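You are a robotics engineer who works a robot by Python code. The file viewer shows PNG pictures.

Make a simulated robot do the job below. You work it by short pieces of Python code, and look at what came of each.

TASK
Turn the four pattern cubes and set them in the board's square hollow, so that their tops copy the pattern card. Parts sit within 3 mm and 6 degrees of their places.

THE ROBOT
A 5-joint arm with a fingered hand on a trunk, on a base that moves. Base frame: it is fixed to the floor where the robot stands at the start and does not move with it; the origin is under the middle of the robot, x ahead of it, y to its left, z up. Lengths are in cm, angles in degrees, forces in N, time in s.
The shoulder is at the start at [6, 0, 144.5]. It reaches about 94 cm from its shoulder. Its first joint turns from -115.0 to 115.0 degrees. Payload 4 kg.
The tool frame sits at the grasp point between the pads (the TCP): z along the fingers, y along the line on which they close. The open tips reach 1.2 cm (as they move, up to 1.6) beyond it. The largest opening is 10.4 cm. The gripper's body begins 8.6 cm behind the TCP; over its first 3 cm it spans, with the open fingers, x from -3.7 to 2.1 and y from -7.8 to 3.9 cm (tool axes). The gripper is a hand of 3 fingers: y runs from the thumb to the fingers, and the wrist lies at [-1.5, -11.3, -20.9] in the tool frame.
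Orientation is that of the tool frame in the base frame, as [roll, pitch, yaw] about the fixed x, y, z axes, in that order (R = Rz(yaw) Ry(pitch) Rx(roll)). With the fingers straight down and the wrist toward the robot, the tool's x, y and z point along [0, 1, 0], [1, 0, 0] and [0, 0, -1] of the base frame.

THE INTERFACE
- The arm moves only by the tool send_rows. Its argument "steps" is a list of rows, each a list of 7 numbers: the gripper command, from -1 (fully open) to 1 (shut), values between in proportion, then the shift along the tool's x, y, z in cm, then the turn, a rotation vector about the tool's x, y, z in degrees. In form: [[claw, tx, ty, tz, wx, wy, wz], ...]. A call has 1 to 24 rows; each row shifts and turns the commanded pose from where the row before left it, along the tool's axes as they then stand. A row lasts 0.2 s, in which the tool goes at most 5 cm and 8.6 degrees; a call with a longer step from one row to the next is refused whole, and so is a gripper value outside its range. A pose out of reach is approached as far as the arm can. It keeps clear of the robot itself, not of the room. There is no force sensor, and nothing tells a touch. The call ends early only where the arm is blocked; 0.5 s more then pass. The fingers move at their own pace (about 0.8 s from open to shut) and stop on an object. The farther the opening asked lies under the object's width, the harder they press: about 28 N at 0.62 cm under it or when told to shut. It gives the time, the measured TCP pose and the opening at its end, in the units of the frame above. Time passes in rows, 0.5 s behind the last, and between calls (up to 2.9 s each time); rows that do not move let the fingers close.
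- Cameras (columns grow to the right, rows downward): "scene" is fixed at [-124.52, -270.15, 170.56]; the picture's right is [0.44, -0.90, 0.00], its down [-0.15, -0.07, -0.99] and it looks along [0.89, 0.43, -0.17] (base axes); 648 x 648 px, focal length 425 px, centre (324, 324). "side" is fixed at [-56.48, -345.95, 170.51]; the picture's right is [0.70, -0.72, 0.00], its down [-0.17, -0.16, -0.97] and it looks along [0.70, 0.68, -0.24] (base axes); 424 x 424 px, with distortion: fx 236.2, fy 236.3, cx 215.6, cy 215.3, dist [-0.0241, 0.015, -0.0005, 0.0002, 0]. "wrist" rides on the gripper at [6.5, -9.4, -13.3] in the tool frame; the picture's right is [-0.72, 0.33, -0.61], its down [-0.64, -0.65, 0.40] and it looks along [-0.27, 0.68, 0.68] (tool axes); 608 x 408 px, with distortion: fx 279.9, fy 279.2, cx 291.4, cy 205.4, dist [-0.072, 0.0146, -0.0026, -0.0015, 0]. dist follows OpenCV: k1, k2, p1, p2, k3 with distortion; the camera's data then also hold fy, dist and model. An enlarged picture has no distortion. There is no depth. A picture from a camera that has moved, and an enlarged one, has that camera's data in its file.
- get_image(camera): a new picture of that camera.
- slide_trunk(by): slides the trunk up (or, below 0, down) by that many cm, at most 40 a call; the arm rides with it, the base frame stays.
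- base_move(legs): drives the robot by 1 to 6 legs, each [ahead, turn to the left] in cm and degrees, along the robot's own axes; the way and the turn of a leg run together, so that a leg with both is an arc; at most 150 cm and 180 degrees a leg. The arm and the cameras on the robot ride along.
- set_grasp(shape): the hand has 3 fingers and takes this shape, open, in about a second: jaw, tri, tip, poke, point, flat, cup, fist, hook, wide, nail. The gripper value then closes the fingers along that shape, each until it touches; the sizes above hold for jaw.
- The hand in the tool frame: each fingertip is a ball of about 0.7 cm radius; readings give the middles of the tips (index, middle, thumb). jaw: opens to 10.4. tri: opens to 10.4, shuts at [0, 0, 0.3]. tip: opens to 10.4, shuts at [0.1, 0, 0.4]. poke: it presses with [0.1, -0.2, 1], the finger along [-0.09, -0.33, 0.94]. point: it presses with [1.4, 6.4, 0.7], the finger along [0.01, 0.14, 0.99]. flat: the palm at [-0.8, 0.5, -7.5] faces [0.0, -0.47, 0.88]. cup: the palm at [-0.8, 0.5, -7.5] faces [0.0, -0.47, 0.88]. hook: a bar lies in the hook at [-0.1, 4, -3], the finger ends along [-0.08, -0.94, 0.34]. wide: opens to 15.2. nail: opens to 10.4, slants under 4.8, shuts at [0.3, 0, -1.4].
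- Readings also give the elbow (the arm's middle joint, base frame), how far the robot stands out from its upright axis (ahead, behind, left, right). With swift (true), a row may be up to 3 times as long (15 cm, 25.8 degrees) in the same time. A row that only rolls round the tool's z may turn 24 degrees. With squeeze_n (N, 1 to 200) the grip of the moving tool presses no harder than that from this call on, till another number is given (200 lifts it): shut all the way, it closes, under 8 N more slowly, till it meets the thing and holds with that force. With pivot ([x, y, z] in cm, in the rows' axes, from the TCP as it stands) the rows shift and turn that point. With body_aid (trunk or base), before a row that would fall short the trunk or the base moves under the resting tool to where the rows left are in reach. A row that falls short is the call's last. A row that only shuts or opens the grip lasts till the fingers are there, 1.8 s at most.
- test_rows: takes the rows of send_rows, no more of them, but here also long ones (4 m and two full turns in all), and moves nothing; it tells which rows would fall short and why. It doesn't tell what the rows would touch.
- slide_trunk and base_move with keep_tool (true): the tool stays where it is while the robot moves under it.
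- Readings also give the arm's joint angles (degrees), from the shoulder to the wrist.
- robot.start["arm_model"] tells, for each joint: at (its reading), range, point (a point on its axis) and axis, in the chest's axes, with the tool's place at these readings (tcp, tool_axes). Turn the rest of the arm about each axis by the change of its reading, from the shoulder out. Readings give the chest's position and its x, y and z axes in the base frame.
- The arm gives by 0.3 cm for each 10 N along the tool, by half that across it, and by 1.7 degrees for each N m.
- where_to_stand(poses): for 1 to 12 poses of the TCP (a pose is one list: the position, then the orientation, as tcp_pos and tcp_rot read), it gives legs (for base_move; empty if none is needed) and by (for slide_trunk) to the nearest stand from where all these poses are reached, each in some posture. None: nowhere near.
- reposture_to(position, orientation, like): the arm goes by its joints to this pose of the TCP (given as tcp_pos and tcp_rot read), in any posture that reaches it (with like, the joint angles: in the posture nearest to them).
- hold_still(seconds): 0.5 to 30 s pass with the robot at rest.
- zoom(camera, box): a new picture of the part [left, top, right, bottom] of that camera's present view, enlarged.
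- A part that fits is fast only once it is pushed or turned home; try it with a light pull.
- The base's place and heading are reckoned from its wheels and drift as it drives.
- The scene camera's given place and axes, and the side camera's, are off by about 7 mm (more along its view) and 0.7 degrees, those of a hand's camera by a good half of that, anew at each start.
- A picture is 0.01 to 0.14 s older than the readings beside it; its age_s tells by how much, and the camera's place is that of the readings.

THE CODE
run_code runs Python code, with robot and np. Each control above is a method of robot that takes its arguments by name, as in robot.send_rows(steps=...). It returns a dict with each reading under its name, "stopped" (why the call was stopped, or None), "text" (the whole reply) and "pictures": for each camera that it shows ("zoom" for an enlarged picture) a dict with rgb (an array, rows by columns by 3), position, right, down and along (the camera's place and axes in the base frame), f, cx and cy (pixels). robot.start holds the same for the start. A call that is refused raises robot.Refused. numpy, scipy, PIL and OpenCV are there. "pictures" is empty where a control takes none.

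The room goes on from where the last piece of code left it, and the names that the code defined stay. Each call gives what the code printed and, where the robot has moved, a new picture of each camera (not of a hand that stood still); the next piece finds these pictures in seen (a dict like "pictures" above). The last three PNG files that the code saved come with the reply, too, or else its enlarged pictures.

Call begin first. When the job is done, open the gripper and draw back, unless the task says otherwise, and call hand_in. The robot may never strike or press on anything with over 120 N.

Request:
begin()

```text
The code runs in /workdir/runs/start0.
time: 0.0
tcp_pos: [13.77, 27.41, 95.57]
tcp_rot: [151.4, -2.7, 159.6]
gripper_width: 10.36
shape: jaw
fingertips: [[0.61, 5.8, 0.27], [-1.11, 5.9, 0.45], [0.07, -5.87, 0.21]]
joint angles: [-70.7, 100.7, 0.0, 128.3, 0.0, -114.5, 2.9]
elbow: [16.93, 30.93, 134.52]
trunk travel left (down, up): [-95.8, 3.2]
robot x, y, heading: [0.22, -0.38, 0.0]
stands out: [28.6, 28.6, 39.0, 32.6]
chest position: [0.03, -0.01, 144.58]
chest axes: [[1.0, 0.0, 0.0], [0.0, 1.0, -0.0002], [0.0, 0.0002, 1.0]]
at 0 s; pictures: scene, wrist, side
```

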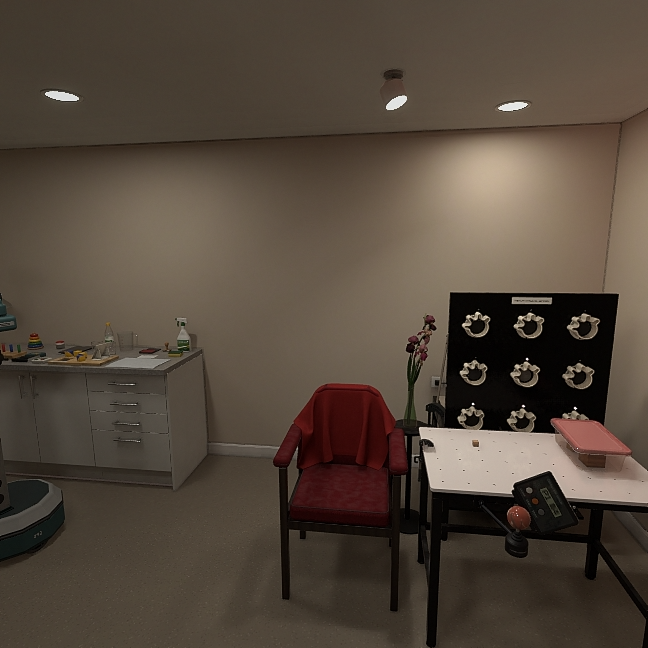

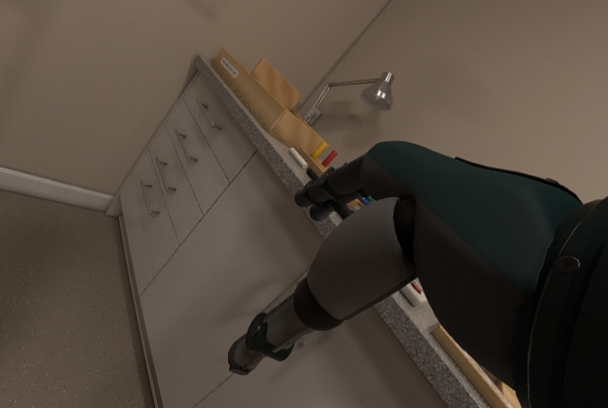

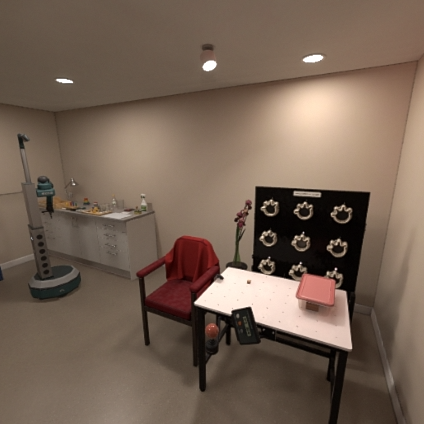

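```python
import json
for k,v in robot.start.items():
    if k!='pictures': print(k, v)
r=robot.zoom(camera='scene',box=[0,280,120,400])
r=robot.zoom(camera='scene',box=[90,280,210,400])
r=robot.zoom(camera='side',box=[20,150,160,290])
print(r['text'])
```

```text
stopped None
text time: 0.0
tcp_pos: [13.77, 27.41, 95.57]
tcp_rot: [151.4, -2.7, 159.6]
gripper_width: 10.36
shape: jaw
fingertips: [[0.61, 5.8, 0.27], [-1.11, 5.9, 0.45], [0.07, -5.87, 0.21]]
joint angles: [-70.7, 100.7, 0.0, 128.3, 0.0, -114.5, 2.9]
elbow: [16.93, 30.93, 134.52]
trunk travel left (down, up): [-95.8, 3.2]
robot x, y, heading: [0.22, -0.38, 0.0]
stands out: [28.6, 28.6, 39.0, 32.6]
chest position: [0.03, -0.01, 144.58]
chest axes: [[1.0, 0.0, 0.0], [0.0, 1.0, -0.0002], [0.0, 0.0002, 1.0]]
time 0.0
tcp_pos [13.77, 27.41, 95.57]
tcp_rot [151.4, -2.7, 159.6]
gripper_width 10.36
shape jaw
fingertips [[0.61, 5.8, 0.27], [-1.11, 5.9, 0.45], [0.07, -5.87, 0.21]]
joint angles [-70.7, 100.7, 0.0, 128.3, 0.0, -114.5, 2.9]
elbow [16.93, 30.93, 134.52]
trunk travel left (down, up) [-95.8, 3.2]
robot x, y, heading [0.22, -0.38, 0.0]
stands out [28.6, 28.6, 39.0, 32.6]
chest position [0.03, -0.01, 144.58]
chest axes [[1.0, 0.0, 0.0], [0.0, 1.0, -0.0002], [0.0, 0.0002, 1.0]]
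arm_model {'at': [-70.67, 100.65, 0.0, 128.31, 0.0, -114.53, 2.87], 'range': [[-112.0, 112.0], [-18.0, 155.0], [0.0, 0.0], [2.0, 147.0], [0.0, 0.0], [-115.0, 115.0], [-172.0, 172.0]], 'point': [[6.0, -0.03, -9.99], [6.0, -0.03, 0.01], [9.31, 9.41, -1.87], [16.81, 30.79, -9.93], [14.79, 25.03, -20.2], [8.77, 7.87, -36.04], [10.88, 13.88, -38.93]], 'axis': [[0.0, 0.0002, -1.0], [-0.9436, 0.3311, 0.0001], [0.0, 0.0, 0.0], [-0.9436, 0.3311, 0.0001], [0.0, 0.0, 0.0], [-0.9436, 0.3311, 0.0001], [0.3014, 0.8592, -0.4135]], 'slides': [False, False, False, False, False, False, False], 'tcp': [13.8, 27.31, -48.91], 'tool_axes': [[-0.9356, 0.3502, 0.0456], [0.3283, 0.8151, 0.4774], [0.13, 0.4616, -0.8775]]}
2.99 times; it has an f, cx and cy of its own
at 0 s; pictures: 002_zoom.png, 003_zoom.png, 004_zoom.png
```

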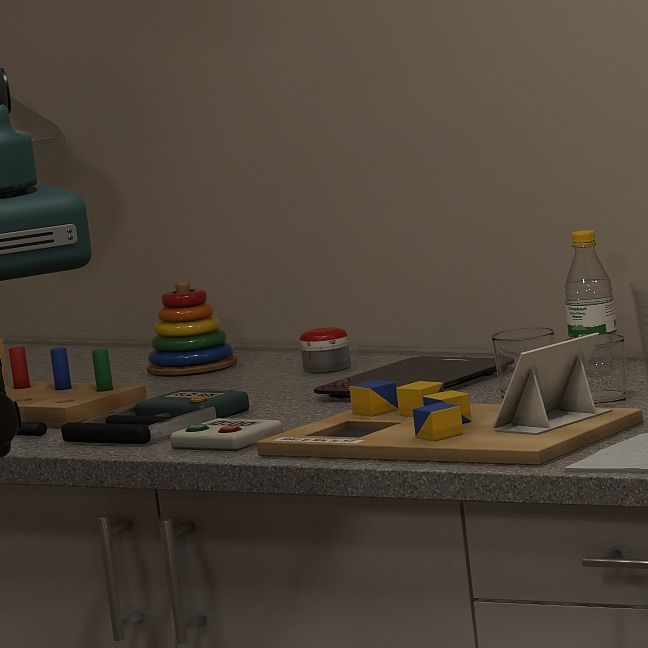

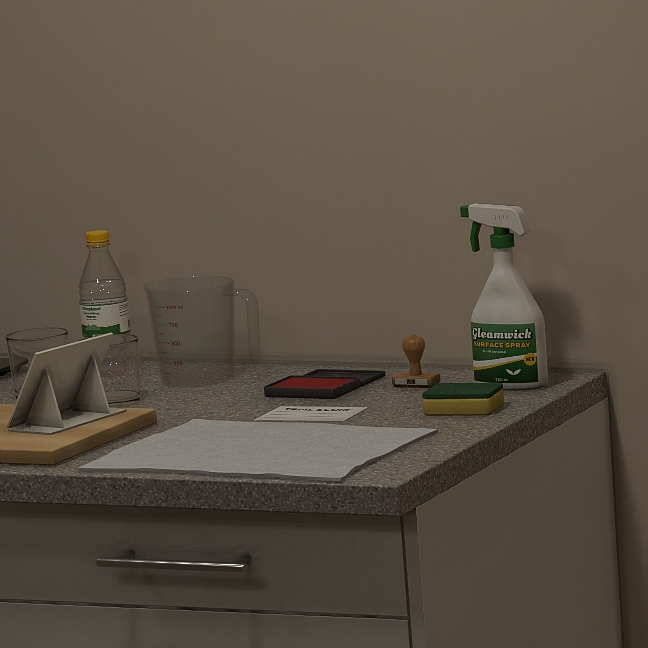

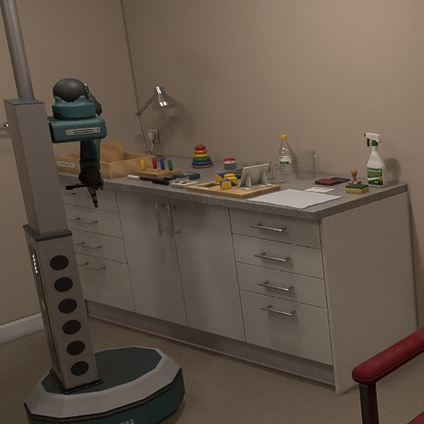

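```python
r1=robot.zoom(camera='scene',box=[40,320,130,390])
r2=robot.zoom(camera='side',box=[75,190,125,230])
for r in (r1,r2):
    p=r['pictures']['zoom']
    print({k:v for k,v in p.items() if k!='rgb'}, p['rgb'].shape)
for c,p in robot.start['pictures'].items():
    print(c,{k:v for k,v in p.items() if k!='rgb'}, p['rgb'].shape)
```

```text
{'position': array([-124.52, -270.15,  170.56]), 'right': array([ 0.4376, -0.8992,  0.    ]), 'down': array([-0.1539, -0.0749, -0.9852]), 'along': array([ 0.8859,  0.4311, -0.1712]), 'f': 3059.1, 'cx': 2044.8, 'cy': 100.8, 'age_s': 0.082} (648, 648, 3)
{'position': array([ -56.48, -345.95,  170.51]), 'right': array([ 0.6959, -0.7181,  0.    ]), 'down': array([-0.1694, -0.1642, -0.9718]), 'along': array([ 0.6979,  0.6763, -0.2359]), 'f': 1975.1, 'cx': 1183.9, 'cy': 256.2, 'age_s': 0.109} (424, 424, 3)
scene {'position': array([-124.52, -270.15,  170.56]), 'right': array([ 0.4376, -0.8992,  0.    ]), 'down': array([-0.1539, -0.0749, -0.9852]), 'along': array([ 0.8859,  0.4311, -0.1712]), 'f': 424.9, 'cx': 324.0, 'cy': 324.0, 'age_s': 0.082} (648, 648, 3)
wrist {'position': array([  2.88,  15.69, 102.89]), 'right': array([ 0.7012, -0.2679,  0.6608]), 'down': array([ 0.4375, -0.5703, -0.6953]), 'along': array([ 0.5631,  0.7765, -0.2826]), 'f': 279.9, 'cx': 291.4, 'cy': 205.4, 'fy': 279.2, 'dist': array([-0.072 ,  0.0146, -0.0026, -0.0015,  0.    ]), 'model': 'radial', 'age_s': 0.023} (408, 608, 3)
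side {'position': array([ -56.48, -345.95,  170.51]), 'right': array([ 0.6959, -0.7181,  0.    ]), 'down': array([-0.1694, -0.1642, -0.9718]), 'along': array([ 0.6979,  0.6763, -0.2359]), 'f': 236.2, 'cx': 215.6, 'cy': 215.3, 'fy': 236.3, 'dist': array([-0.0241,  0.015 , -0.0005,  0.0002,  0.    ]), 'model': 'radial', 'age_s': 0.109} (424, 424, 3)
at 0 s; pictures: 005_zoom.png, 006_zoom.png
```

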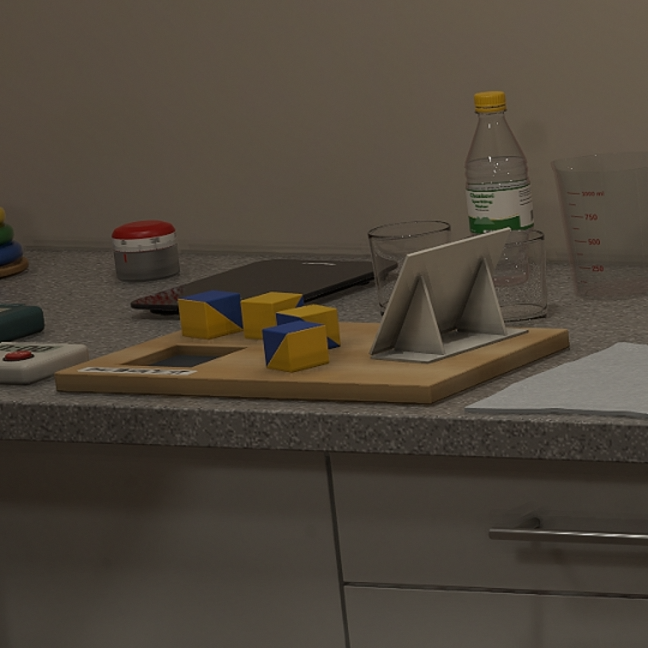

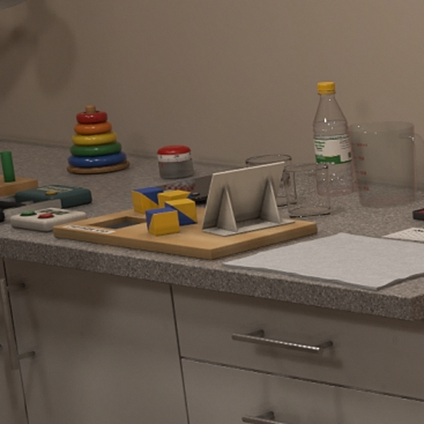

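```python
import cv2, time
from PIL import Image
from scipy.spatial.transform import Rotation as Rot
from scipy.optimize import least_squares
np.set_printoptions(precision=2,suppress=True,linewidth=150)
def camR(p): return np.array([p['right'],p['down'],p['along']]).T
def ray(p,u,v):
    K=np.array([[p['f'],0,p['cx']],[0,p.get('fy',p['f']),p['cy']],[0,0,1.]])
    d=np.array(p.get('dist',np.zeros(5)),float)
    x=cv2.undistortPointsIter(np.array([[[u,v]]],float),K,d,None,None,(3,50,1e-9))[0,0]
    w=camR(p)@np.array([x[0],x[1],1]); return np.array(p['position'],float), w/np.linalg.norm(w)
def proj(p,P):
    P=np.atleast_2d(P).astype(float); c=(P-p['position'])@camR(p)
    K=np.array([[p['f'],0,p['cx']],[0,p.get('fy',p['f']),p['cy']],[0,0,1.]])
    d=np.array(p.get('dist',np.zeros(5)),float)
    return cv2.projectPoints(c,np.zeros(3),np.zeros(3),K,d)[0][:,0]
def tri(rays):
    A=np.zeros((3,3));b=np.zeros(3)
    for o,d in rays:
        M=np.eye(3)-np.outer(d,d);A+=M;b+=M@o
    X=np.linalg.solve(A,b)
    return X,[np.linalg.norm(np.cross(X-o,d)) for o,d in rays]
def onz(p,u,v,z):
    o,d=ray(p,u,v); return o+d*(z-o[2])/d[2]
pA=r1['pictures']['zoom'];pB=r2['pictures']['zoom']
for n,a,b in [('FL',(56,374),(54,227)),('FR',(432,387),(212,250)),('BR',(569,330),(317,223)),('cardtop',(408,255),(212,176)),('cardtop2',(510,228),(283,162)),('bottle',(489,93),(326,83)),('cube',(295,326),(162,210))]:
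    print(n,tri([ray(pA,*a),ray(pB,*b)]))
```

```text
FL (array([45.56, 21.87, 95.64]), [np.float64(0.08605936169123374), np.float64(0.08605936169122574)])
FR (array([ 58.23, -14.  ,  95.46]), [np.float64(0.015525864755308209), np.float64(0.015525864755307999)])
BR (array([77.94, -7.85, 95.81]), [np.float64(0.03795872700402695), np.float64(0.037958727004028164)])
cardtop (array([ 62.07,  -6.92, 106.41]), [np.float64(0.15778236318398672), np.float64(0.15778236318397373)])
cardtop2 (array([ 74.41,  -5.16, 106.63]), [np.float64(0.02490078008186874), np.float64(0.024900780081892972)])
bottle (array([ 94.71,  23.35, 114.93]), [np.float64(0.0819641144626668), np.float64(0.08196411446267284)])
cube (array([56.96,  3.1 , 99.73]), [np.float64(0.027001356493682807), np.float64(0.027001356493701)])
at 0 s; pictures: none, as the robot has not moved
```

```python
AM=robot.start['arm_model']
AT=np.array(AM['at']);PT=np.array(AM['point']);AX=np.array(AM['axis']);RG=np.array(AM['range'])
R0=np.array(AM['tool_axes']).T; U,_,Vt=np.linalg.svd(R0);R0=U@Vt; P0=np.array(AM['tcp'])
JI=[0,1,3,5,6]
def fk_chest(q7,pts=False):
    R=np.eye(3);t=np.zeros(3);out=[]
    for i in JI:
        out.append(R@PT[i]+t)
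        Ri=Rot.from_rotvec(AX[i]/np.linalg.norm(AX[i])*np.radians(q7[i]-AT[i])).as_matrix()
        ti=PT[i]-Ri@PT[i]
        t=R@ti+t;R=R@Ri
    if pts: return R@P0+t,R@R0,out
    return R@P0+t,R@R0
a_t=R0.T@AX[6]/np.linalg.norm(AX[6]); w_t=R0.T@(PT[5]-P0)
print(a_t,w_t, np.linalg.norm(PT[3]-PT[1]),np.linalg.norm(PT[5]-PT[3]))
for q in ([0,0,0,0,0,0,0],[0,90,0,0,0,0,0],[0,90,0,90,0,0,0],[0,90,0,0,0,90,0],[0,90,0,0,0,0,90]):
    p,R,o=fk_chest(q,True);print(q,p,R.T,np.array(o),R@a_t,sep='\n')
def rpy2R(r): return Rot.from_euler('xyz',r,degrees=True).as_matrix()
def R2rpy(R): return Rot.from_matrix(R).as_euler('xyz',degrees=True)
print(rpy2R(robot.start['tcp_rot']).T)
```

```text
[0.  0.6 0.8] [ -1.51 -11.35 -20.92] 34.13989015799553 35.660904363181814
[0, 0, 0, 0, 0, 0, 0]
[ 9.53  1.46 92.95]
[[ 0.   1.   0. ]
 [-0.8  0.   0.6]
 [ 0.6 -0.   0.8]]
[[ 6.   -0.03 -9.99]
 [ 6.   -0.03  0.01]
 [ 9.74 -0.04 33.94]
 [ 6.   -0.05 69.41]
 [ 6.   -0.05 76.4 ]]
[ 0. -0.  1.]
[0, 90, 0, 0, 0, 0, 0]
[98.94  1.47 -3.52]
[[ 0.   1.   0. ]
 [ 0.6 -0.   0.8]
 [ 0.8  0.  -0.6]]
[[ 6.   -0.03 -9.99]
 [ 6.   -0.03  0.01]
 [39.94 -0.03 -3.73]
 [75.4  -0.04  0.01]
 [82.4  -0.04  0.01]]
[ 1. -0. -0.]
[0, 90, 0, 90, 0, 0, 0]
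[ 40.15   1.49 -62.73]
[[-0.   1.   0. ]
 [ 0.8  0.  -0.6]
 [-0.6  0.  -0.8]]
[[  6.    -0.03  -9.99]
 [  6.    -0.03   0.01]
 [ 39.94  -0.03  -3.73]
 [ 43.68  -0.03 -39.19]
 [ 43.68  -0.03 -46.19]]
[-0.  0. -1.]
[0, 90, 0, 0, 0, 90, 0]
[ 71.87   1.48 -23.53]
[[-0.   1.   0. ]
 [ 0.8  0.  -0.6]
 [-0.6  0.  -0.8]]
[[ 6.   -0.03 -9.99]
 [ 6.   -0.03  0.01]
 [39.94 -0.03 -3.73]
 [75.4  -0.04  0.01]
 [75.4  -0.04 -6.98]]
[-0.  0. -1.]
[0, 90, 0, 0, 0, 0, 90]
[98.94  3.48  1.53]
[[ 0.  -0.   1. ]
 [ 0.6 -0.8 -0. ]
 [ 0.8  0.6 -0. ]]
[[ 6.   -0.03 -9.99]
 [ 6.   -0.03  0.01]
 [39.94 -0.03 -3.73]
 [75.4  -0.04  0.01]
 [82.4  -0.04  0.01]]
[ 1. -0. -0.]
[[-0.94  0.35  0.05]
 [ 0.33  0.82  0.48]
 [ 0.13  0.46 -0.88]]
at 0 s; pictures: none, as the robot has not moved
```

```python
def Rz(a): return Rot.from_euler('z',a,degrees=True).as_matrix()
def Ry(a): return Rot.from_euler('y',a,degrees=True).as_matrix()
def Rx(a): return Rot.from_euler('x',a,degrees=True).as_matrix()
A_T=np.array([0,a_t[1],a_t[2]]);A_T/=np.linalg.norm(A_T)
W_T=w_t.copy()
RQ0=np.array([[0,1,0],[-A_T[2],0,A_T[1]],[A_T[1],0,A_T[2]]]).T
L1=np.linalg.norm(PT[3]-PT[1]);L2=np.linalg.norm(PT[5]-PT[3])
O1=np.degrees(np.arctan2(3.74,33.93));O2=np.degrees(np.arctan2(3.74,35.47))
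S={}
def upd(r):
    for k in r:
        if k not in('pictures',): S[k]=r[k]
    return r
upd(robot.start)
def shoulder():
    ax=np.array(S['chest axes']);return np.array(S['chest position'])+ax.T@np.array([6,-0.03,0.01])
def heading():
    ax=np.array(S['chest axes']);return np.degrees(np.arctan2(ax[0][1],ax[0][0]))
def wrap(a): return (a+180)%360-180
def Rof(az,phi,roll): return Rz(az)@Ry(phi)@Rz(roll)@RQ0
def solve_az(p,phi,roll,sh=None):
    sh=shoulder() if sh is None else sh
    off=-(Rof(0,phi,roll)@W_T)   # tcp - wrist in plane frame
    d=np.array(p[:2])-sh[:2];D=np.linalg.norm(d)
    return np.degrees(np.arctan2(d[1],d[0])-np.arcsin(off[1]/D))
def joints(p,phi,roll,sh=None,hd=None):
    sh=shoulder() if sh is None else sh; hd=heading() if hd is None else hd
    az=solve_az(p,phi,roll,sh);R=Rof(az,phi,roll);w=Rz(-az)@(np.array(p)+R@W_T-sh)
    D=np.hypot(w[0],w[2]);c=(D*D-L1*L1-L2*L2)/(2*L1*L2)
    if abs(c)>1: return None
    e=np.arccos(c);a1=np.degrees(np.arctan2(w[0],w[2])-np.arctan2(L2*np.sin(e),L1+L2*np.cos(e)))
    q1=a1-O1;q3=np.degrees(e)+O1+O2
    return np.array([-wrap(az-hd),q1,0,q3,0,phi-q1-q3,roll])
def margin(q):
    if q is None: return -99
    return min(min(q[i]-RG[i][0],RG[i][1]-q[i]) for i in JI)
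def cur():
    p=np.array(S['tcp_pos']);R=rpy2R(S['tcp_rot']);return p,R
def params(p,R,sh=None):
    sh=shoulder() if sh is None else sh
    w=p+R@W_T-sh;az=np.degrees(np.arctan2(w[1],w[0]))
    a=Rz(-az)@R@A_T;phi=np.degrees(np.arctan2(a[0],a[2]))%360
    M=(Rz(az)@Ry(phi)).T@R@RQ0.T
    return az,phi,np.degrees(np.arctan2(M[1,0],M[0,0])),np.degrees(np.arcsin(a[1]))
p,R=cur();az,phi,roll,oop=params(p,R);print(az,phi,roll,oop,joints(p,phi,roll),S['joint angles'])
G={'claw':-1.0}
def mkrows(p0,R0_,poses,claw):
    rows=[]
    for p,R in poses:
        rows.append([float(claw)]+list(map(float,R0_.T@(p-p0)))+list(map(float,Rot.from_matrix(R0_.T@R).as_rotvec(degrees=True))))
        p0,R0_=p,R
    return rows
def plan(p1,phi1=None,roll1=None,step=4.0,rstep=7.0,start=None):
    p0,R0_=cur() if start is None else start
    az,phi0,roll0,_=params(p0,R0_)
    p1=np.array(p1,float);phi1=phi0 if phi1 is None else phi1;roll1=roll0 if roll1 is None else roll1
    n=1
    while True:
        poses=[];mg=[]
        for k in range(1,n+1):
            s=k/n;p=p0+(p1-p0)*s;ph=phi0+(phi1-phi0)*s;ro=roll0+(roll1-roll0)*s
            poses.append((p,Rof(solve_az(p,ph,ro),ph,ro)));mg.append(margin(joints(p,ph,ro)))
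        rows=np.array(mkrows(p0,R0_,poses,G['claw']))
        if np.linalg.norm(rows[:,1:4],axis=1).max()<=step and np.linalg.norm(rows[:,4:],axis=1).max()<=rstep: break
        n+=1
        if n>200: raise Exception('no plan')
    return rows.tolist(),poses,min(mg)
def show():
    p,R=cur();print('t',S['time'],'tcp',p,'rpy',S['tcp_rot'],'az,phi,roll,oop',np.array(params(p,R)),'w',S['gripper_width'],'q',S['joint angles'],'chest',S['chest position'],'hd %.2f'%heading(),'stopped',S['stopped'])
def go(p1,phi1=None,roll1=None,step=4.0,rstep=7.0,quiet=False,**kw):
    rows,poses,mg=plan(p1,phi1,roll1,step,rstep)
    if mg<1: raise Exception('margin %.1f'%mg)
    for i in range(0,len(rows),24):
        r=upd(robot.send_rows(steps=rows[i:i+24],**kw))
        if r['stopped']: print('STOPPED',r['text']);break
    if not quiet: show()
    return r
rows,poses,mg=plan([20,25,112],150,0);print(len(rows),mg)
print(robot.test_rows(steps=rows)['text'])
rows,poses,mg=plan([48,10,120],165,0,start=poses[-1]);print(len(rows),mg)
```

```text
70.90039042325897 114.36968737774912 2.99581690884786 -0.0695381974869503 [ -70.84  100.71    0.    128.05    0.   -114.39    3.  ] [-70.7, 100.7, 0.0, 128.3, 0.0, -114.5, 2.9]
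6 -7.802015738840879
would fall short: row 1, 2, 3, 4, 5, 6 (row 1: the arm would meet the robot's body; short by 2.6 cm and 5.0 degrees; the last pose is in reach with the trunk moved by -70.0 cm; with body_aid the robot looks for a place from which the rows are in reach)
fingertips at the last pose, as now bent (base frame): [[22.5, 30.1, 111.0], [24.0, 29.3, 110.9], [16.9, 20.0, 112.6]]
10 -7.3120679089098815
at 0 s; pictures: scene, wrist, side
```

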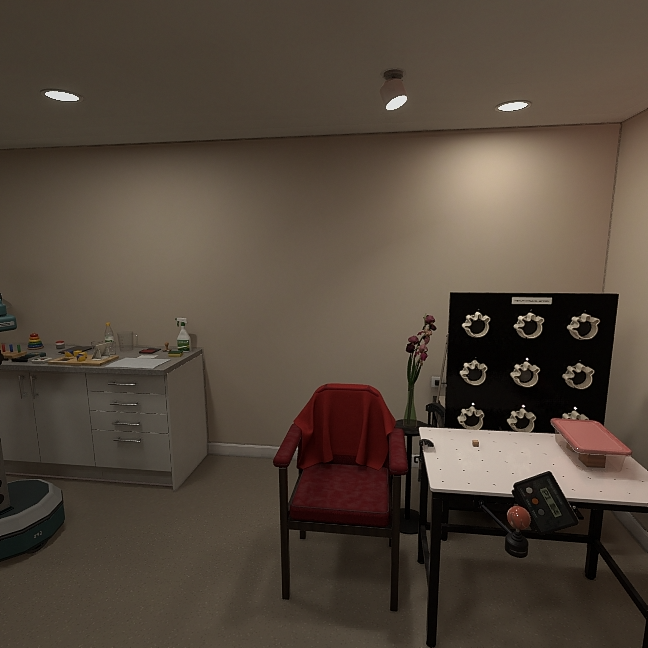

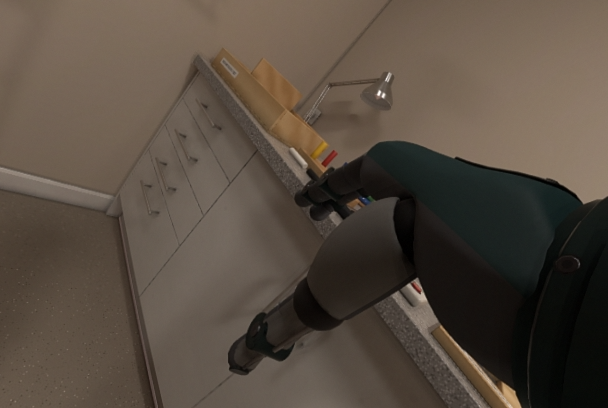

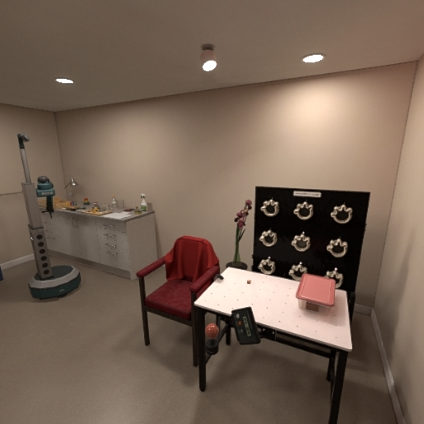

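```python
pw=seen['wrist'];ps=seen['scene']
for uv in [(200,56),(300,185),(400,290),(497,405)]: print('edge',onz(pw,*uv,93.5))
for uv in [(0,364),(165,369),(203,349)]: print('edge scene',onz(ps,*uv,93.5))
print('floor',onz(ps,175,490,0),onz(ps,208,453,0))
rows,poses,mg=plan([21,45,112],125,0);print(len(rows),mg)
print(robot.test_rows(steps=rows)['text'])
rows,poses,mg=plan([48,25,120],155,0,start=poses[-1]);print(len(rows),mg)
```

```text
edge [  9.75 105.63  93.5 ]
edge [27.42 51.65 93.5 ]
edge [41.71 35.32 93.5 ]
edge [49.12 19.56 93.5 ]
edge scene [32.47 53.84 93.5 ]
edge scene [ 72.88 -57.7   93.5 ]
edge scene [128.43 -40.56  93.5 ]
floor [ 81.69 -50.19   0.  ] [136.49 -33.03   0.  ]
7 6.3550055342622755
would fall short: row 1, 2, 3, 4, 5, 6, 7 (row 1: the arm would meet the robot's body; short by 2.9 cm and 1.0 degrees; another posture of the arm reaches the last pose; with body_aid the robot looks for a place from which the rows are in reach)
fingertips at the last pose, as now bent (base frame): [[22.4, 50.4, 113.5], [24.1, 49.9, 113.5], [19.1, 39.7, 110.0]]
9 10.855451594446805
at 0 s; pictures: scene, wrist, side
```

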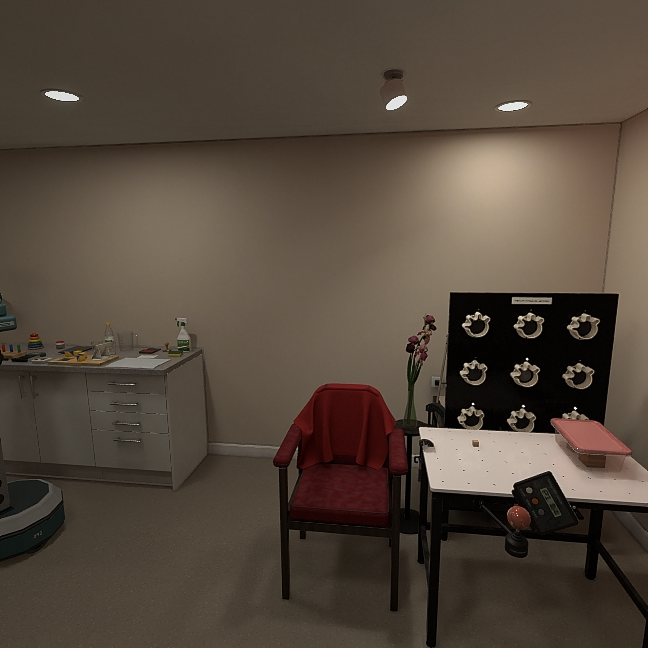

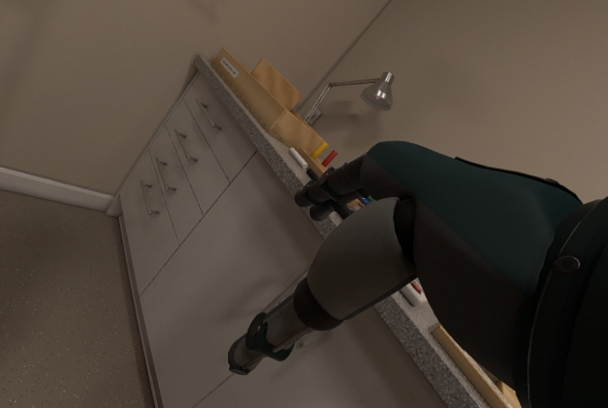

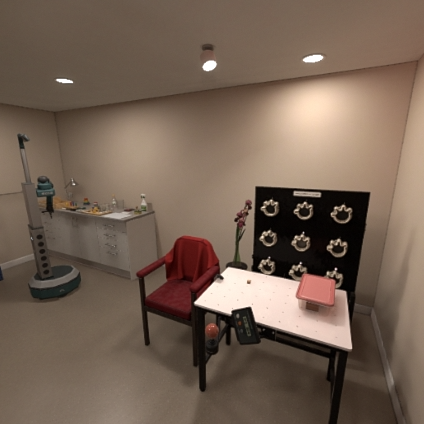

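```python
for tgt,ph in [([19,42,96],116),([19,42,100],120),([19,42,104],114),([28,34,104],120),([19,42,98],130)]:
    rows,poses,mg=plan(tgt,ph,0);print(tgt,ph,len(rows),mg)
    print('  ',robot.test_rows(steps=rows)['text'].split('\n')[0])
```

```text
[19, 42, 96] 116 4 7.724587913497643
   every row is in reach
[19, 42, 100] 120 5 7.014686844542993
   would fall short: row 1, 2, 3, 4, 5 (row 1: the arm would meet the robot's body; short by 1.2 cm and 0.0 degrees; another posture of the arm reaches the last pose; with body_aid the robot looks for a place from which the rows are in reach)
[19, 42, 104] 114 5 5.200515124302157
   would fall short: row 1, 2, 3, 4, 5 (row 1: the arm would meet the robot's body; short by 2.1 cm and 0.0 degrees; another posture of the arm reaches the last pose; with body_aid the robot looks for a place from which the rows are in reach)
[28, 34, 104] 120 5 5.030281893506967
   would fall short: row 1, 2, 3, 4, 5 (row 1: the arm would meet the robot's body; short by 2.8 cm and 3.0 degrees; another posture of the arm reaches the last pose; with body_aid the robot looks for a place from which the rows are in reach)
[19, 42, 98] 130 4 12.145785082472614
   would fall short: row 1, 2, 3, 4 (row 1: the arm would meet the robot's body; short by 2.5 cm and 2.0 degrees; another posture of the arm reaches the last pose; with body_aid the robot looks for a place from which the rows are in reach)
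at 0 s; pictures: scene, wrist, side
```

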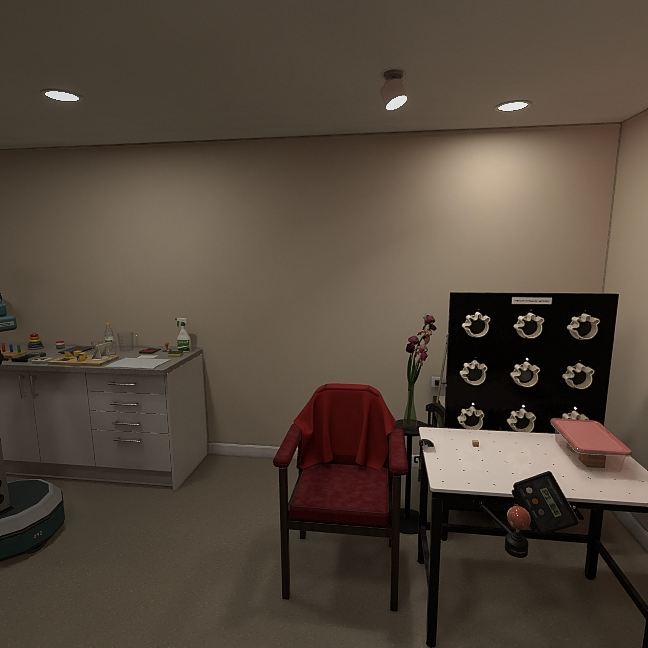

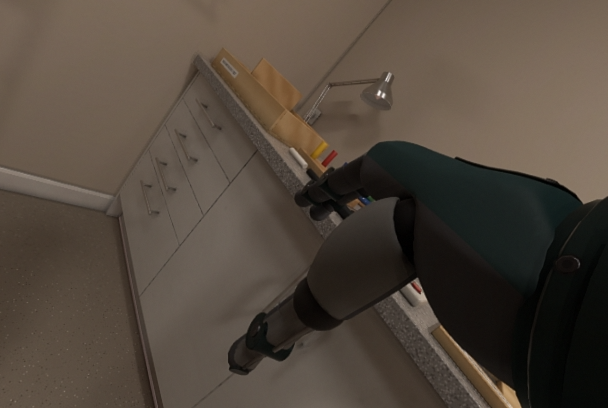

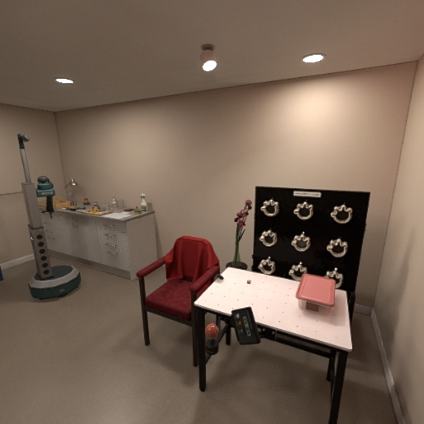

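```python
def chk(rows):
    out=[]
    t=robot.test_rows(steps=rows[:24])['text'].split('\n')[0]
    return t
def sgo(p1,phi1=None,roll1=None,**kw):
    rows,poses,mg=plan(p1,phi1,roll1,kw.get('step',4.0),kw.get('rstep',7.0))
    t=chk(rows)
    if not t.startswith('every'): raise Exception(t)
    return go(p1,phi1,roll1,**kw)
sgo([19,42,96],116,0)
sgo([22,48,114],125,0)
sgo([48,22,120],155,0)
```

```text
t 1.4 tcp [19.03 41.74 96.01] rpy [153.1, -0.1, 160.5] az,phi,roll,oop [ 70.88 116.1    0.26  -0.3 ] w 10.34 q [-70.6, 85.0, 0.0, 117.2, 0.0, -86.0, 0.2] chest [0.03, -0.03, 144.58] hd 0.00 stopped None
t 2.9 tcp [ 21.99  48.11 114.04] rpy [161.9, 0.3, 160.3] az,phi,roll,oop [ 69.93 124.9   -0.46   0.13] w 10.34 q [-70.0, 45.8, 0.0, 129.7, 0.0, -50.5, -0.4] chest [0.03, -0.04, 144.58] hd 0.00 stopped None
t 5.4 tcp [ 47.88  22.24 119.91] rpy [-167.7, -0.1, 115.9] az,phi,roll,oop [ 26.25 155.3    0.36  -0.05] w 10.34 q [-26.0, 30.1, 0.0, 121.0, 0.0, 4.3, 0.3] chest [0.06, -0.04, 144.58] hd 0.00 stopped None
at 5 s; pictures: scene, wrist, side
```

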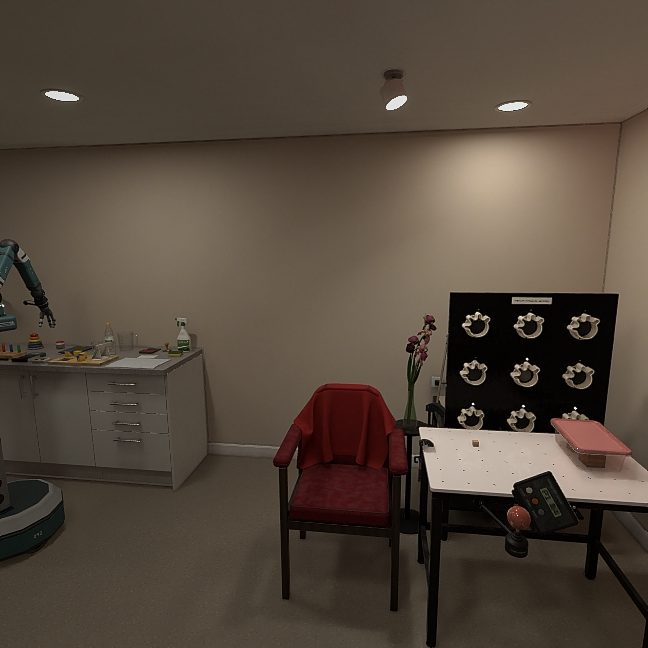

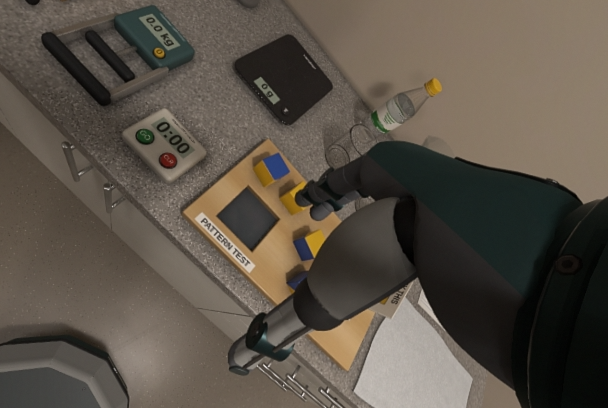

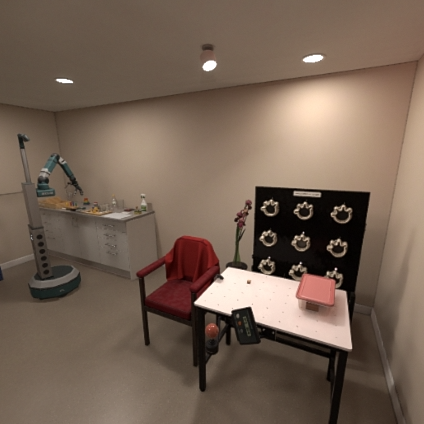

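```python
V={}
V['v0']=seen['wrist']
pw=seen['wrist'];p,R=cur()
C_T=R.T@(pw['position']-p);CR_T=R.T@camR(pw);print(C_T,CR_T.T)
def wcam(p,R):
    c=dict(V['v0']);c['position']=p+R@C_T;M=R@CR_T;c['right'],c['down'],c['along']=M.T;return c
def predict(p,phi,roll,P):
    p=np.array(p,float);R=Rof(solve_az(p,phi,roll),phi,roll);return proj(wcam(p,R),P)
for uv in [(182,210),(267,139),(348,369),(247,186),(278,218),(250,250),(216,215)]: print(onz(pw,*uv,95.5))
sgo([58,-6,120],160,0)
```

```text
[  6.47  -9.48 -13.21] [[-0.72  0.32 -0.61]
 [-0.64 -0.66  0.41]
 [-0.27  0.68  0.68]]
[50.74 31.02 95.5 ]
[69.7  37.04 95.5 ]
[62.76 -4.62 95.5 ]
[61.72 30.65 95.5 ]
[64.2  23.74 95.5 ]
[57.09 21.46 95.5 ]
[54.84 28.44 95.5 ]
t 8.2 tcp [ 57.96  -6.4  120.08] rpy [-163.3, 0.2, 81.8] az,phi,roll,oop [ -8.57 159.7   -0.42  -0.06] w 10.34 q [8.7, 36.7, 0.0, 106.4, 0.0, 16.7, -0.5] chest [0.02, -0.02, 144.58] hd 0.00 stopped None
at 8 s; pictures: scene, wrist, side
```

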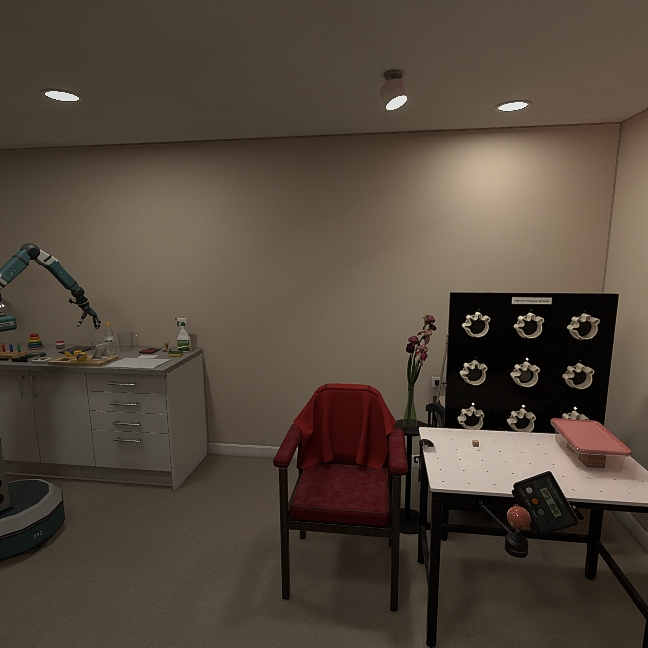

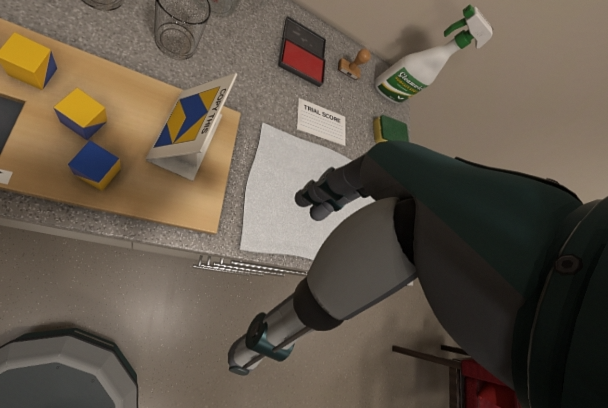

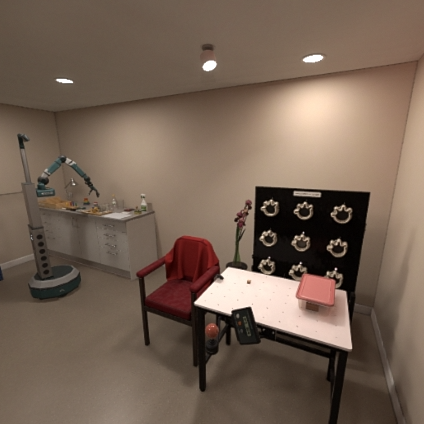

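```python
V['v1']=seen['wrist']
def zoom(box,cam='wrist'):
    r=robot.zoom(camera=cam,box=[int(b) for b in box]);return r['pictures']['zoom']
V['v1a']=zoom([0,20,200,220])
sgo([60,10,120],160,0)
V['v2']=robot.get_image(camera='wrist')['pictures']['wrist']
V['v2a']=zoom([60,30,300,270])
print({k:v for k,v in V['v2a'].items() if k!='rgb'},V['v2a']['rgb'].shape)
```

```text
t 10.3 tcp [ 59.93  10.24 119.99] rpy [-162.9, -0.1, 98.8] az,phi,roll,oop [  9.22 160.1    0.43  -0.05] w 10.34 q [-9.1, 39.9, 0.0, 100.2, 0.0, 20.1, 0.3] chest [0.04, -0.02, 144.58] hd 0.00 stopped None
{'position': array([ 53.92,  15.8 , 135.43]), 'right': array([ 0.6 , -0.64,  0.49]), 'down': array([-0.63, -0.75, -0.2 ]), 'along': array([ 0.49, -0.19, -0.85]), 'f': 450.2, 'cx': 494.1, 'cy': 299.1, 'age_s': 0.029} (410, 608, 3)
at 10 s; pictures: scene, wrist, side, 027_zoom.png, 031_zoom.png
```

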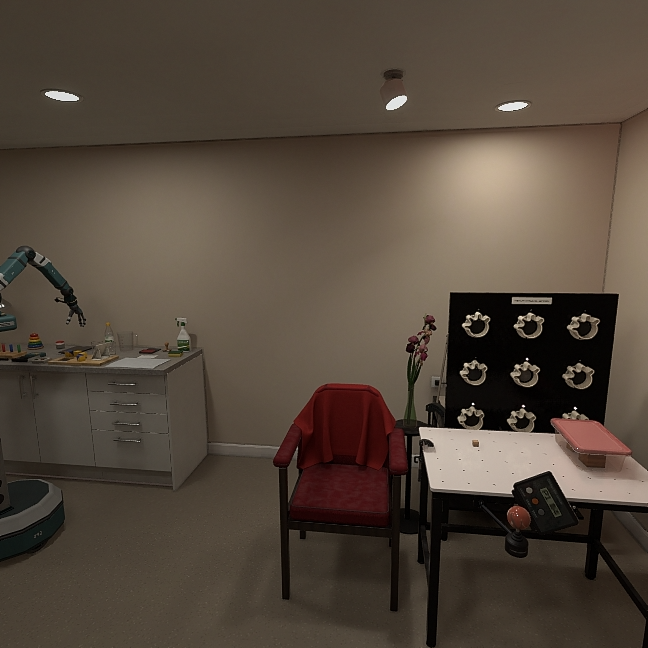

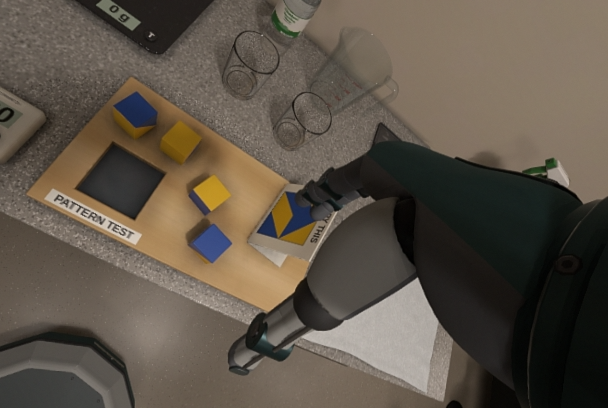

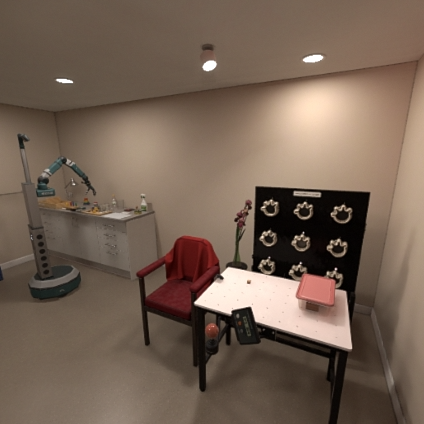

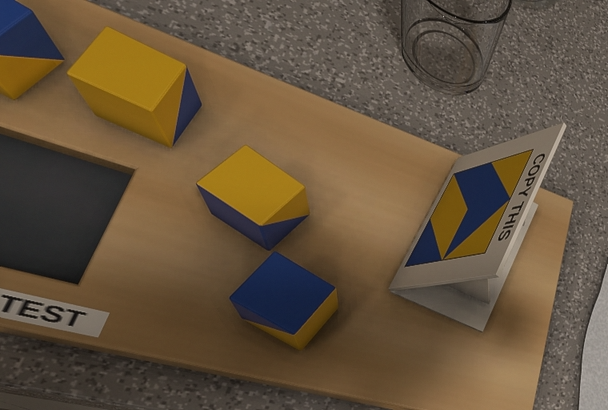

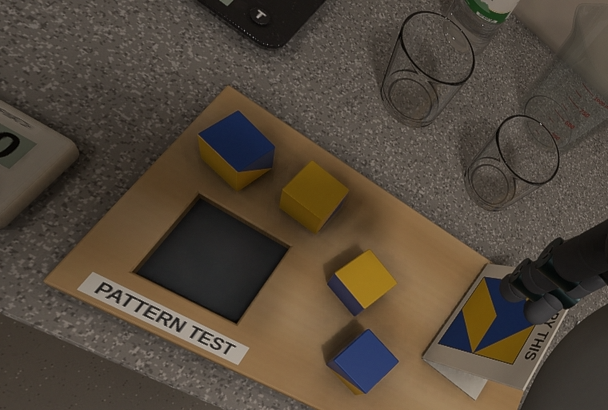

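```python
pw=V['v2']
print(tri([ray(V['v1a'],389,290),ray(V['v2a'],423,357)]), tri([ray(V['v1a'],135,169),ray(V['v2a'],292,246)]), tri([ray(V['v1a'],79,285),ray(V['v2a'],238,323)]), tri([ray(V['v1a'],275,250),ray(V['v2a'],368,328)]))
HAND=np.zeros((408,608),np.uint8)
cv2.fillPoly(HAND,[np.array([(290,195),(320,165),(375,135),(460,150),(608,185),(608,408),(480,408),(410,290),(330,340),(240,385),(220,360),(295,275),(320,230),(295,215)])],1)
FREE=cv2.distanceTransform(np.pad(1-HAND,1),cv2.DIST_L2,3)[1:-1,1:-1]
def free(uv):
    uv=np.round(uv).astype(int)
    if (uv<0).any() or (uv[:,0]>=608).any() or (uv[:,1]>=408).any(): return -1
    return FREE[uv[:,1],uv[:,0]].min()
cardP=np.array([[65,7,96],[77,11,96],[67,2,106],[79,6,106]],float)
best=[]
for x in range(50,75,4):
  for y in range(10,40,4):
    for phi in range(130,185,10):
      for roll in range(-150,151,15):
        p=np.array([x,y,114.]);q=joints(p,phi,roll)
        if margin(q)<8: continue
        R=Rof(solve_az(p,phi,roll),phi,roll);c=wcam(p,R)
        if ((cardP-c['position'])@c['along']).min()<0.7*np.linalg.norm(cardP-c['position'],axis=1).max(): continue
        f=free(proj(c,cardP))
        if f>20:
            d=c['position']-cardP.mean(0);n=np.array([-0.3,0.85,0.42])
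            best.append((d@n/np.linalg.norm(d),np.linalg.norm(d),x,y,phi,roll,f))
best.sort(reverse=True);print(np.array(best[:15]))
```

```text
(array([67.72,  7.35, 92.97]), [np.float64(0.2515578992013069), np.float64(0.25155789920130656)]) (array([65.93, 23.15, 92.49]), [np.float64(0.2176477806650408), np.float64(0.21764778066502102)]) (array([58.16, 20.64, 92.26]), [np.float64(0.22953392882431223), np.float64(0.22953392882429058)]) (array([64.86, 13.3 , 96.31]), [np.float64(0.14054519455518008), np.float64(0.14054519455518422)])
[]
at 10 s; pictures: none, as the robot has not moved
```

```python
print(tri([ray(V['v1a'],499,277),ray(V['v2a'],524,390)]), tri([ray(V['v1a'],459,156),ray(V['v2a'],488,264)]))
cardP=np.array([[67.7,7.3,93],[79,11,93],[69.5,2,103],[81,6,103]],float)
best=[]
for x in range(50,75,4):
  for y in range(6,40,4):
    for phi in range(130,195,10):
      for roll in range(-150,151,15):
        p=np.array([x,y,114.]);q=joints(p,phi,roll)
        if margin(q)<8: continue
        R=Rof(solve_az(p,phi,roll),phi,roll);c=wcam(p,R)
        dd=cardP-c['position']
        if ((dd@c['along'])/np.linalg.norm(dd,axis=1)).min()<0.6: continue
        f=free(proj(c,cardP))
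        if f>10:
            d=c['position']-cardP.mean(0);n=np.array([-0.3,0.85,0.42])
            best.append((d@n/np.linalg.norm(d),np.linalg.norm(d),x,y,phi,roll,f))
best.sort(reverse=True);print(np.array(best[:15]))
print(FREE.max(),proj(V['v2'],cardP))
```

```text
(array([ 68.75,   1.35, 103.37]), [np.float64(0.21928805916199334), np.float64(0.21928805916198935)]) (array([80.55,  9.42, 93.17]), [np.float64(0.12123437539073072), np.float64(0.12123437539072199)])
[[  0.96  49.45  58.    38.   190.    75.    10.38]
 [  0.96  50.95  54.    38.   180.    75.    12.29]
 [  0.96  50.12  50.    34.   190.    60.    14.32]
 [  0.95  52.81  50.    38.   170.    75.    13.37]
 [  0.92  47.76  58.    38.   140.    90.    15.28]
 [  0.88  40.71  70.    34.   140.   105.    11.46]
 [  0.88  41.57  70.    34.   150.   105.    10.51]
 [  0.87  44.69  74.    38.   160.   105.    14.32]
 [  0.86  47.31  54.    34.   130.    90.    18.56]
 [  0.85  40.2   66.    30.   150.   105.    10.51]
 [  0.85  39.76  66.    30.   140.   105.    12.41]
 [  0.84  39.12  66.    30.   130.   105.    18.56]
 [  0.84  41.61  50.    18.   190.    30.    12.41]
 [  0.84  40.7   62.    30.   130.   105.    12.41]
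 [  0.82  40.15  54.    18.   180.    45.    14.65]]
147.07022 [[246.35 242.53]
 [275.6  182.73]
 [307.35 255.29]
 [333.8  182.61]]
at 10 s; pictures: none, as the robot has not moved
```

```python
sgo([62,28,118],145,50)
sgo([63,28,116],140,105)
V['v3']=robot.get_image(camera='wrist')['pictures']['wrist']
uv=proj(V['v3'],cardP);print(uv)
def zoomP(P,pad=15,pic=None):
    p,R=cur();uv=proj(wcam(p,R),P);lo=uv.min(0)-pad;hi=uv.max(0)+pad
    return zoom([max(0,lo[0]),max(0,lo[1]),min(608,hi[0]),min(408,hi[1])])
V['v3a']=zoomP(cardP)
```

```text
t 12.1 tcp [ 62.04  27.89 118.08] rpy [-167.1, -25.9, 68.9] az,phi,roll,oop [ 23.1  145.2   49.84   0.06] w 10.34 q [-23.1, 46.1, 0.0, 99.9, 0.0, -0.8, 49.8] chest [-0.03, -0.02, 144.48] hd 0.00 stopped None
t 14.5 tcp [ 63.02  28.06 116.12] rpy [-130.7, -38.7, 4.2] az,phi,roll,oop [ 23.5  139.69 104.95  -0.05] w 10.34 q [-23.5, 50.4, 0.0, 105.4, 0.0, -16.1, 104.9] chest [-0.02, 0.02, 144.48] hd 0.00 stopped None
[[430.95 141.44]
 [355.6  113.49]
 [464.64  58.63]
 [363.67  35.34]]
at 14 s; pictures: scene, wrist, side, 038_zoom.png
```

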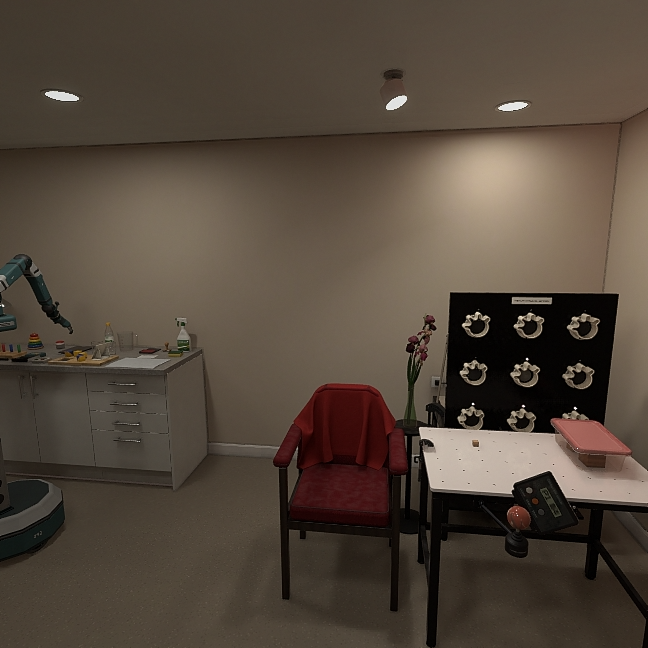

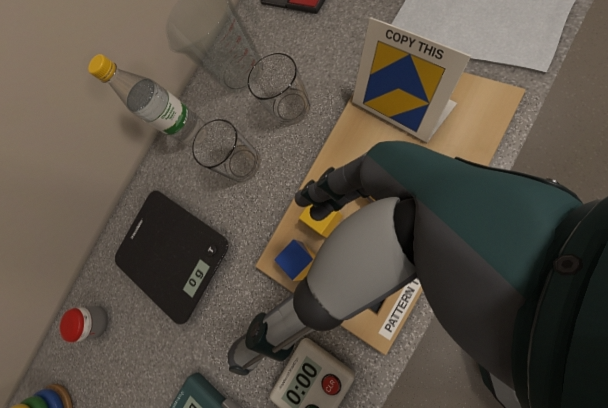

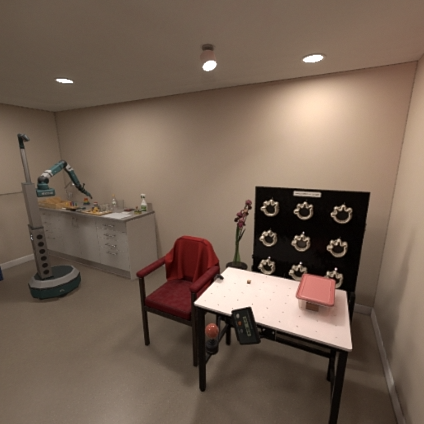

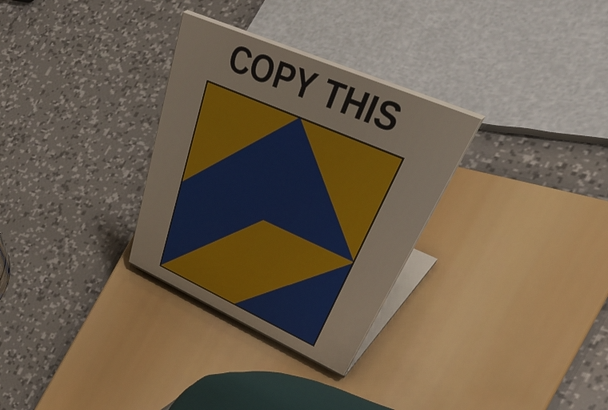

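```python
H=cv2.getPerspectiveTransform(np.float32([[207,81],[404,157],[316,345],[161,265]]),np.float32([[60,100],[360,100],[360,400],[60,400]]))
Image.fromarray(cv2.warpPerspective(V['v3a']['rgb'],H,(420,460))).save('card.png')
workP=np.array([[55,31,92.4],[74,37,92.4],[61,8,92.4],[78,14,92.4]],float)
best=[]
for x in range(46,86,4):
  for y in range(0,48,4):
    for phi in range(130,205,10):
      for roll in range(-165,166,15):
        p=np.array([x,y,115.]);q=joints(p,phi,roll)
        if margin(q)<8: continue
        R=Rof(solve_az(p,phi,roll),phi,roll);c=wcam(p,R)
        dd=workP-c['position']
        if ((dd@c['along'])/np.linalg.norm(dd,axis=1)).min()<0.6: continue
        f=free(proj(c,workP))
        if f>5: best.append((x,y,phi,roll,f,*c['position']))
best=np.array(best);print(len(best))
for ro in range(-165,166,30):
    b=best[best[:,3]==ro]
    if len(b): print(b[np.argsort(-b[:,4])[:2]])
```

```text
1428
[[  54.     24.    140.   -135.     51.62   43.96   13.13  124.34]
 [  66.     32.    170.   -135.     49.66   61.72   24.4   130.17]]
[[  46.     20.    140.   -105.     40.25   33.62   10.9   123.37]
 [  50.     20.    130.   -105.     37.24   36.16   10.86  120.59]]
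[[ 54.    16.   130.   -75.    52.99  38.01  11.79 120.74]
 [ 50.    12.   130.   -75.    46.14  33.83   8.58 120.74]]
[[ 54.    12.   130.   -45.    69.72  38.04  12.55 122.15]
 [ 58.    16.   130.   -45.    69.42  42.03  15.74 122.15]]
[[ 50.    12.   130.   -15.    48.88  35.54  14.8  124.45]
 [ 54.     8.   140.   -15.    42.97  41.72  12.52 126.62]]
[[ 50.     8.   150.    15.    57.12  42.92  13.29 130.1 ]
 [ 66.    12.   180.    15.    45.19  67.05  18.39 131.26]]
[[ 50.     8.   150.    45.    48.7   45.66  11.89 131.5 ]
 [ 50.     8.   140.    45.    45.19  42.87  11.61 130.57]]
[[ 50.     8.   150.    75.    43.42  47.26   9.05 132.25]
 [ 46.    12.   160.    75.    38.2   46.14  13.36 132.45]]
[[ 46.    16.   160.   105.    59.21  46.83  14.12 132.38]
 [ 46.    20.   160.   105.    57.3   46.99  18.2  132.38]]
[[ 46.    20.   160.   135.    69.42  46.65  14.96 131.75]
 [ 50.    24.   170.   135.    61.12  53.46  20.32 131.76]]
at 14 s; pictures: card.png
```

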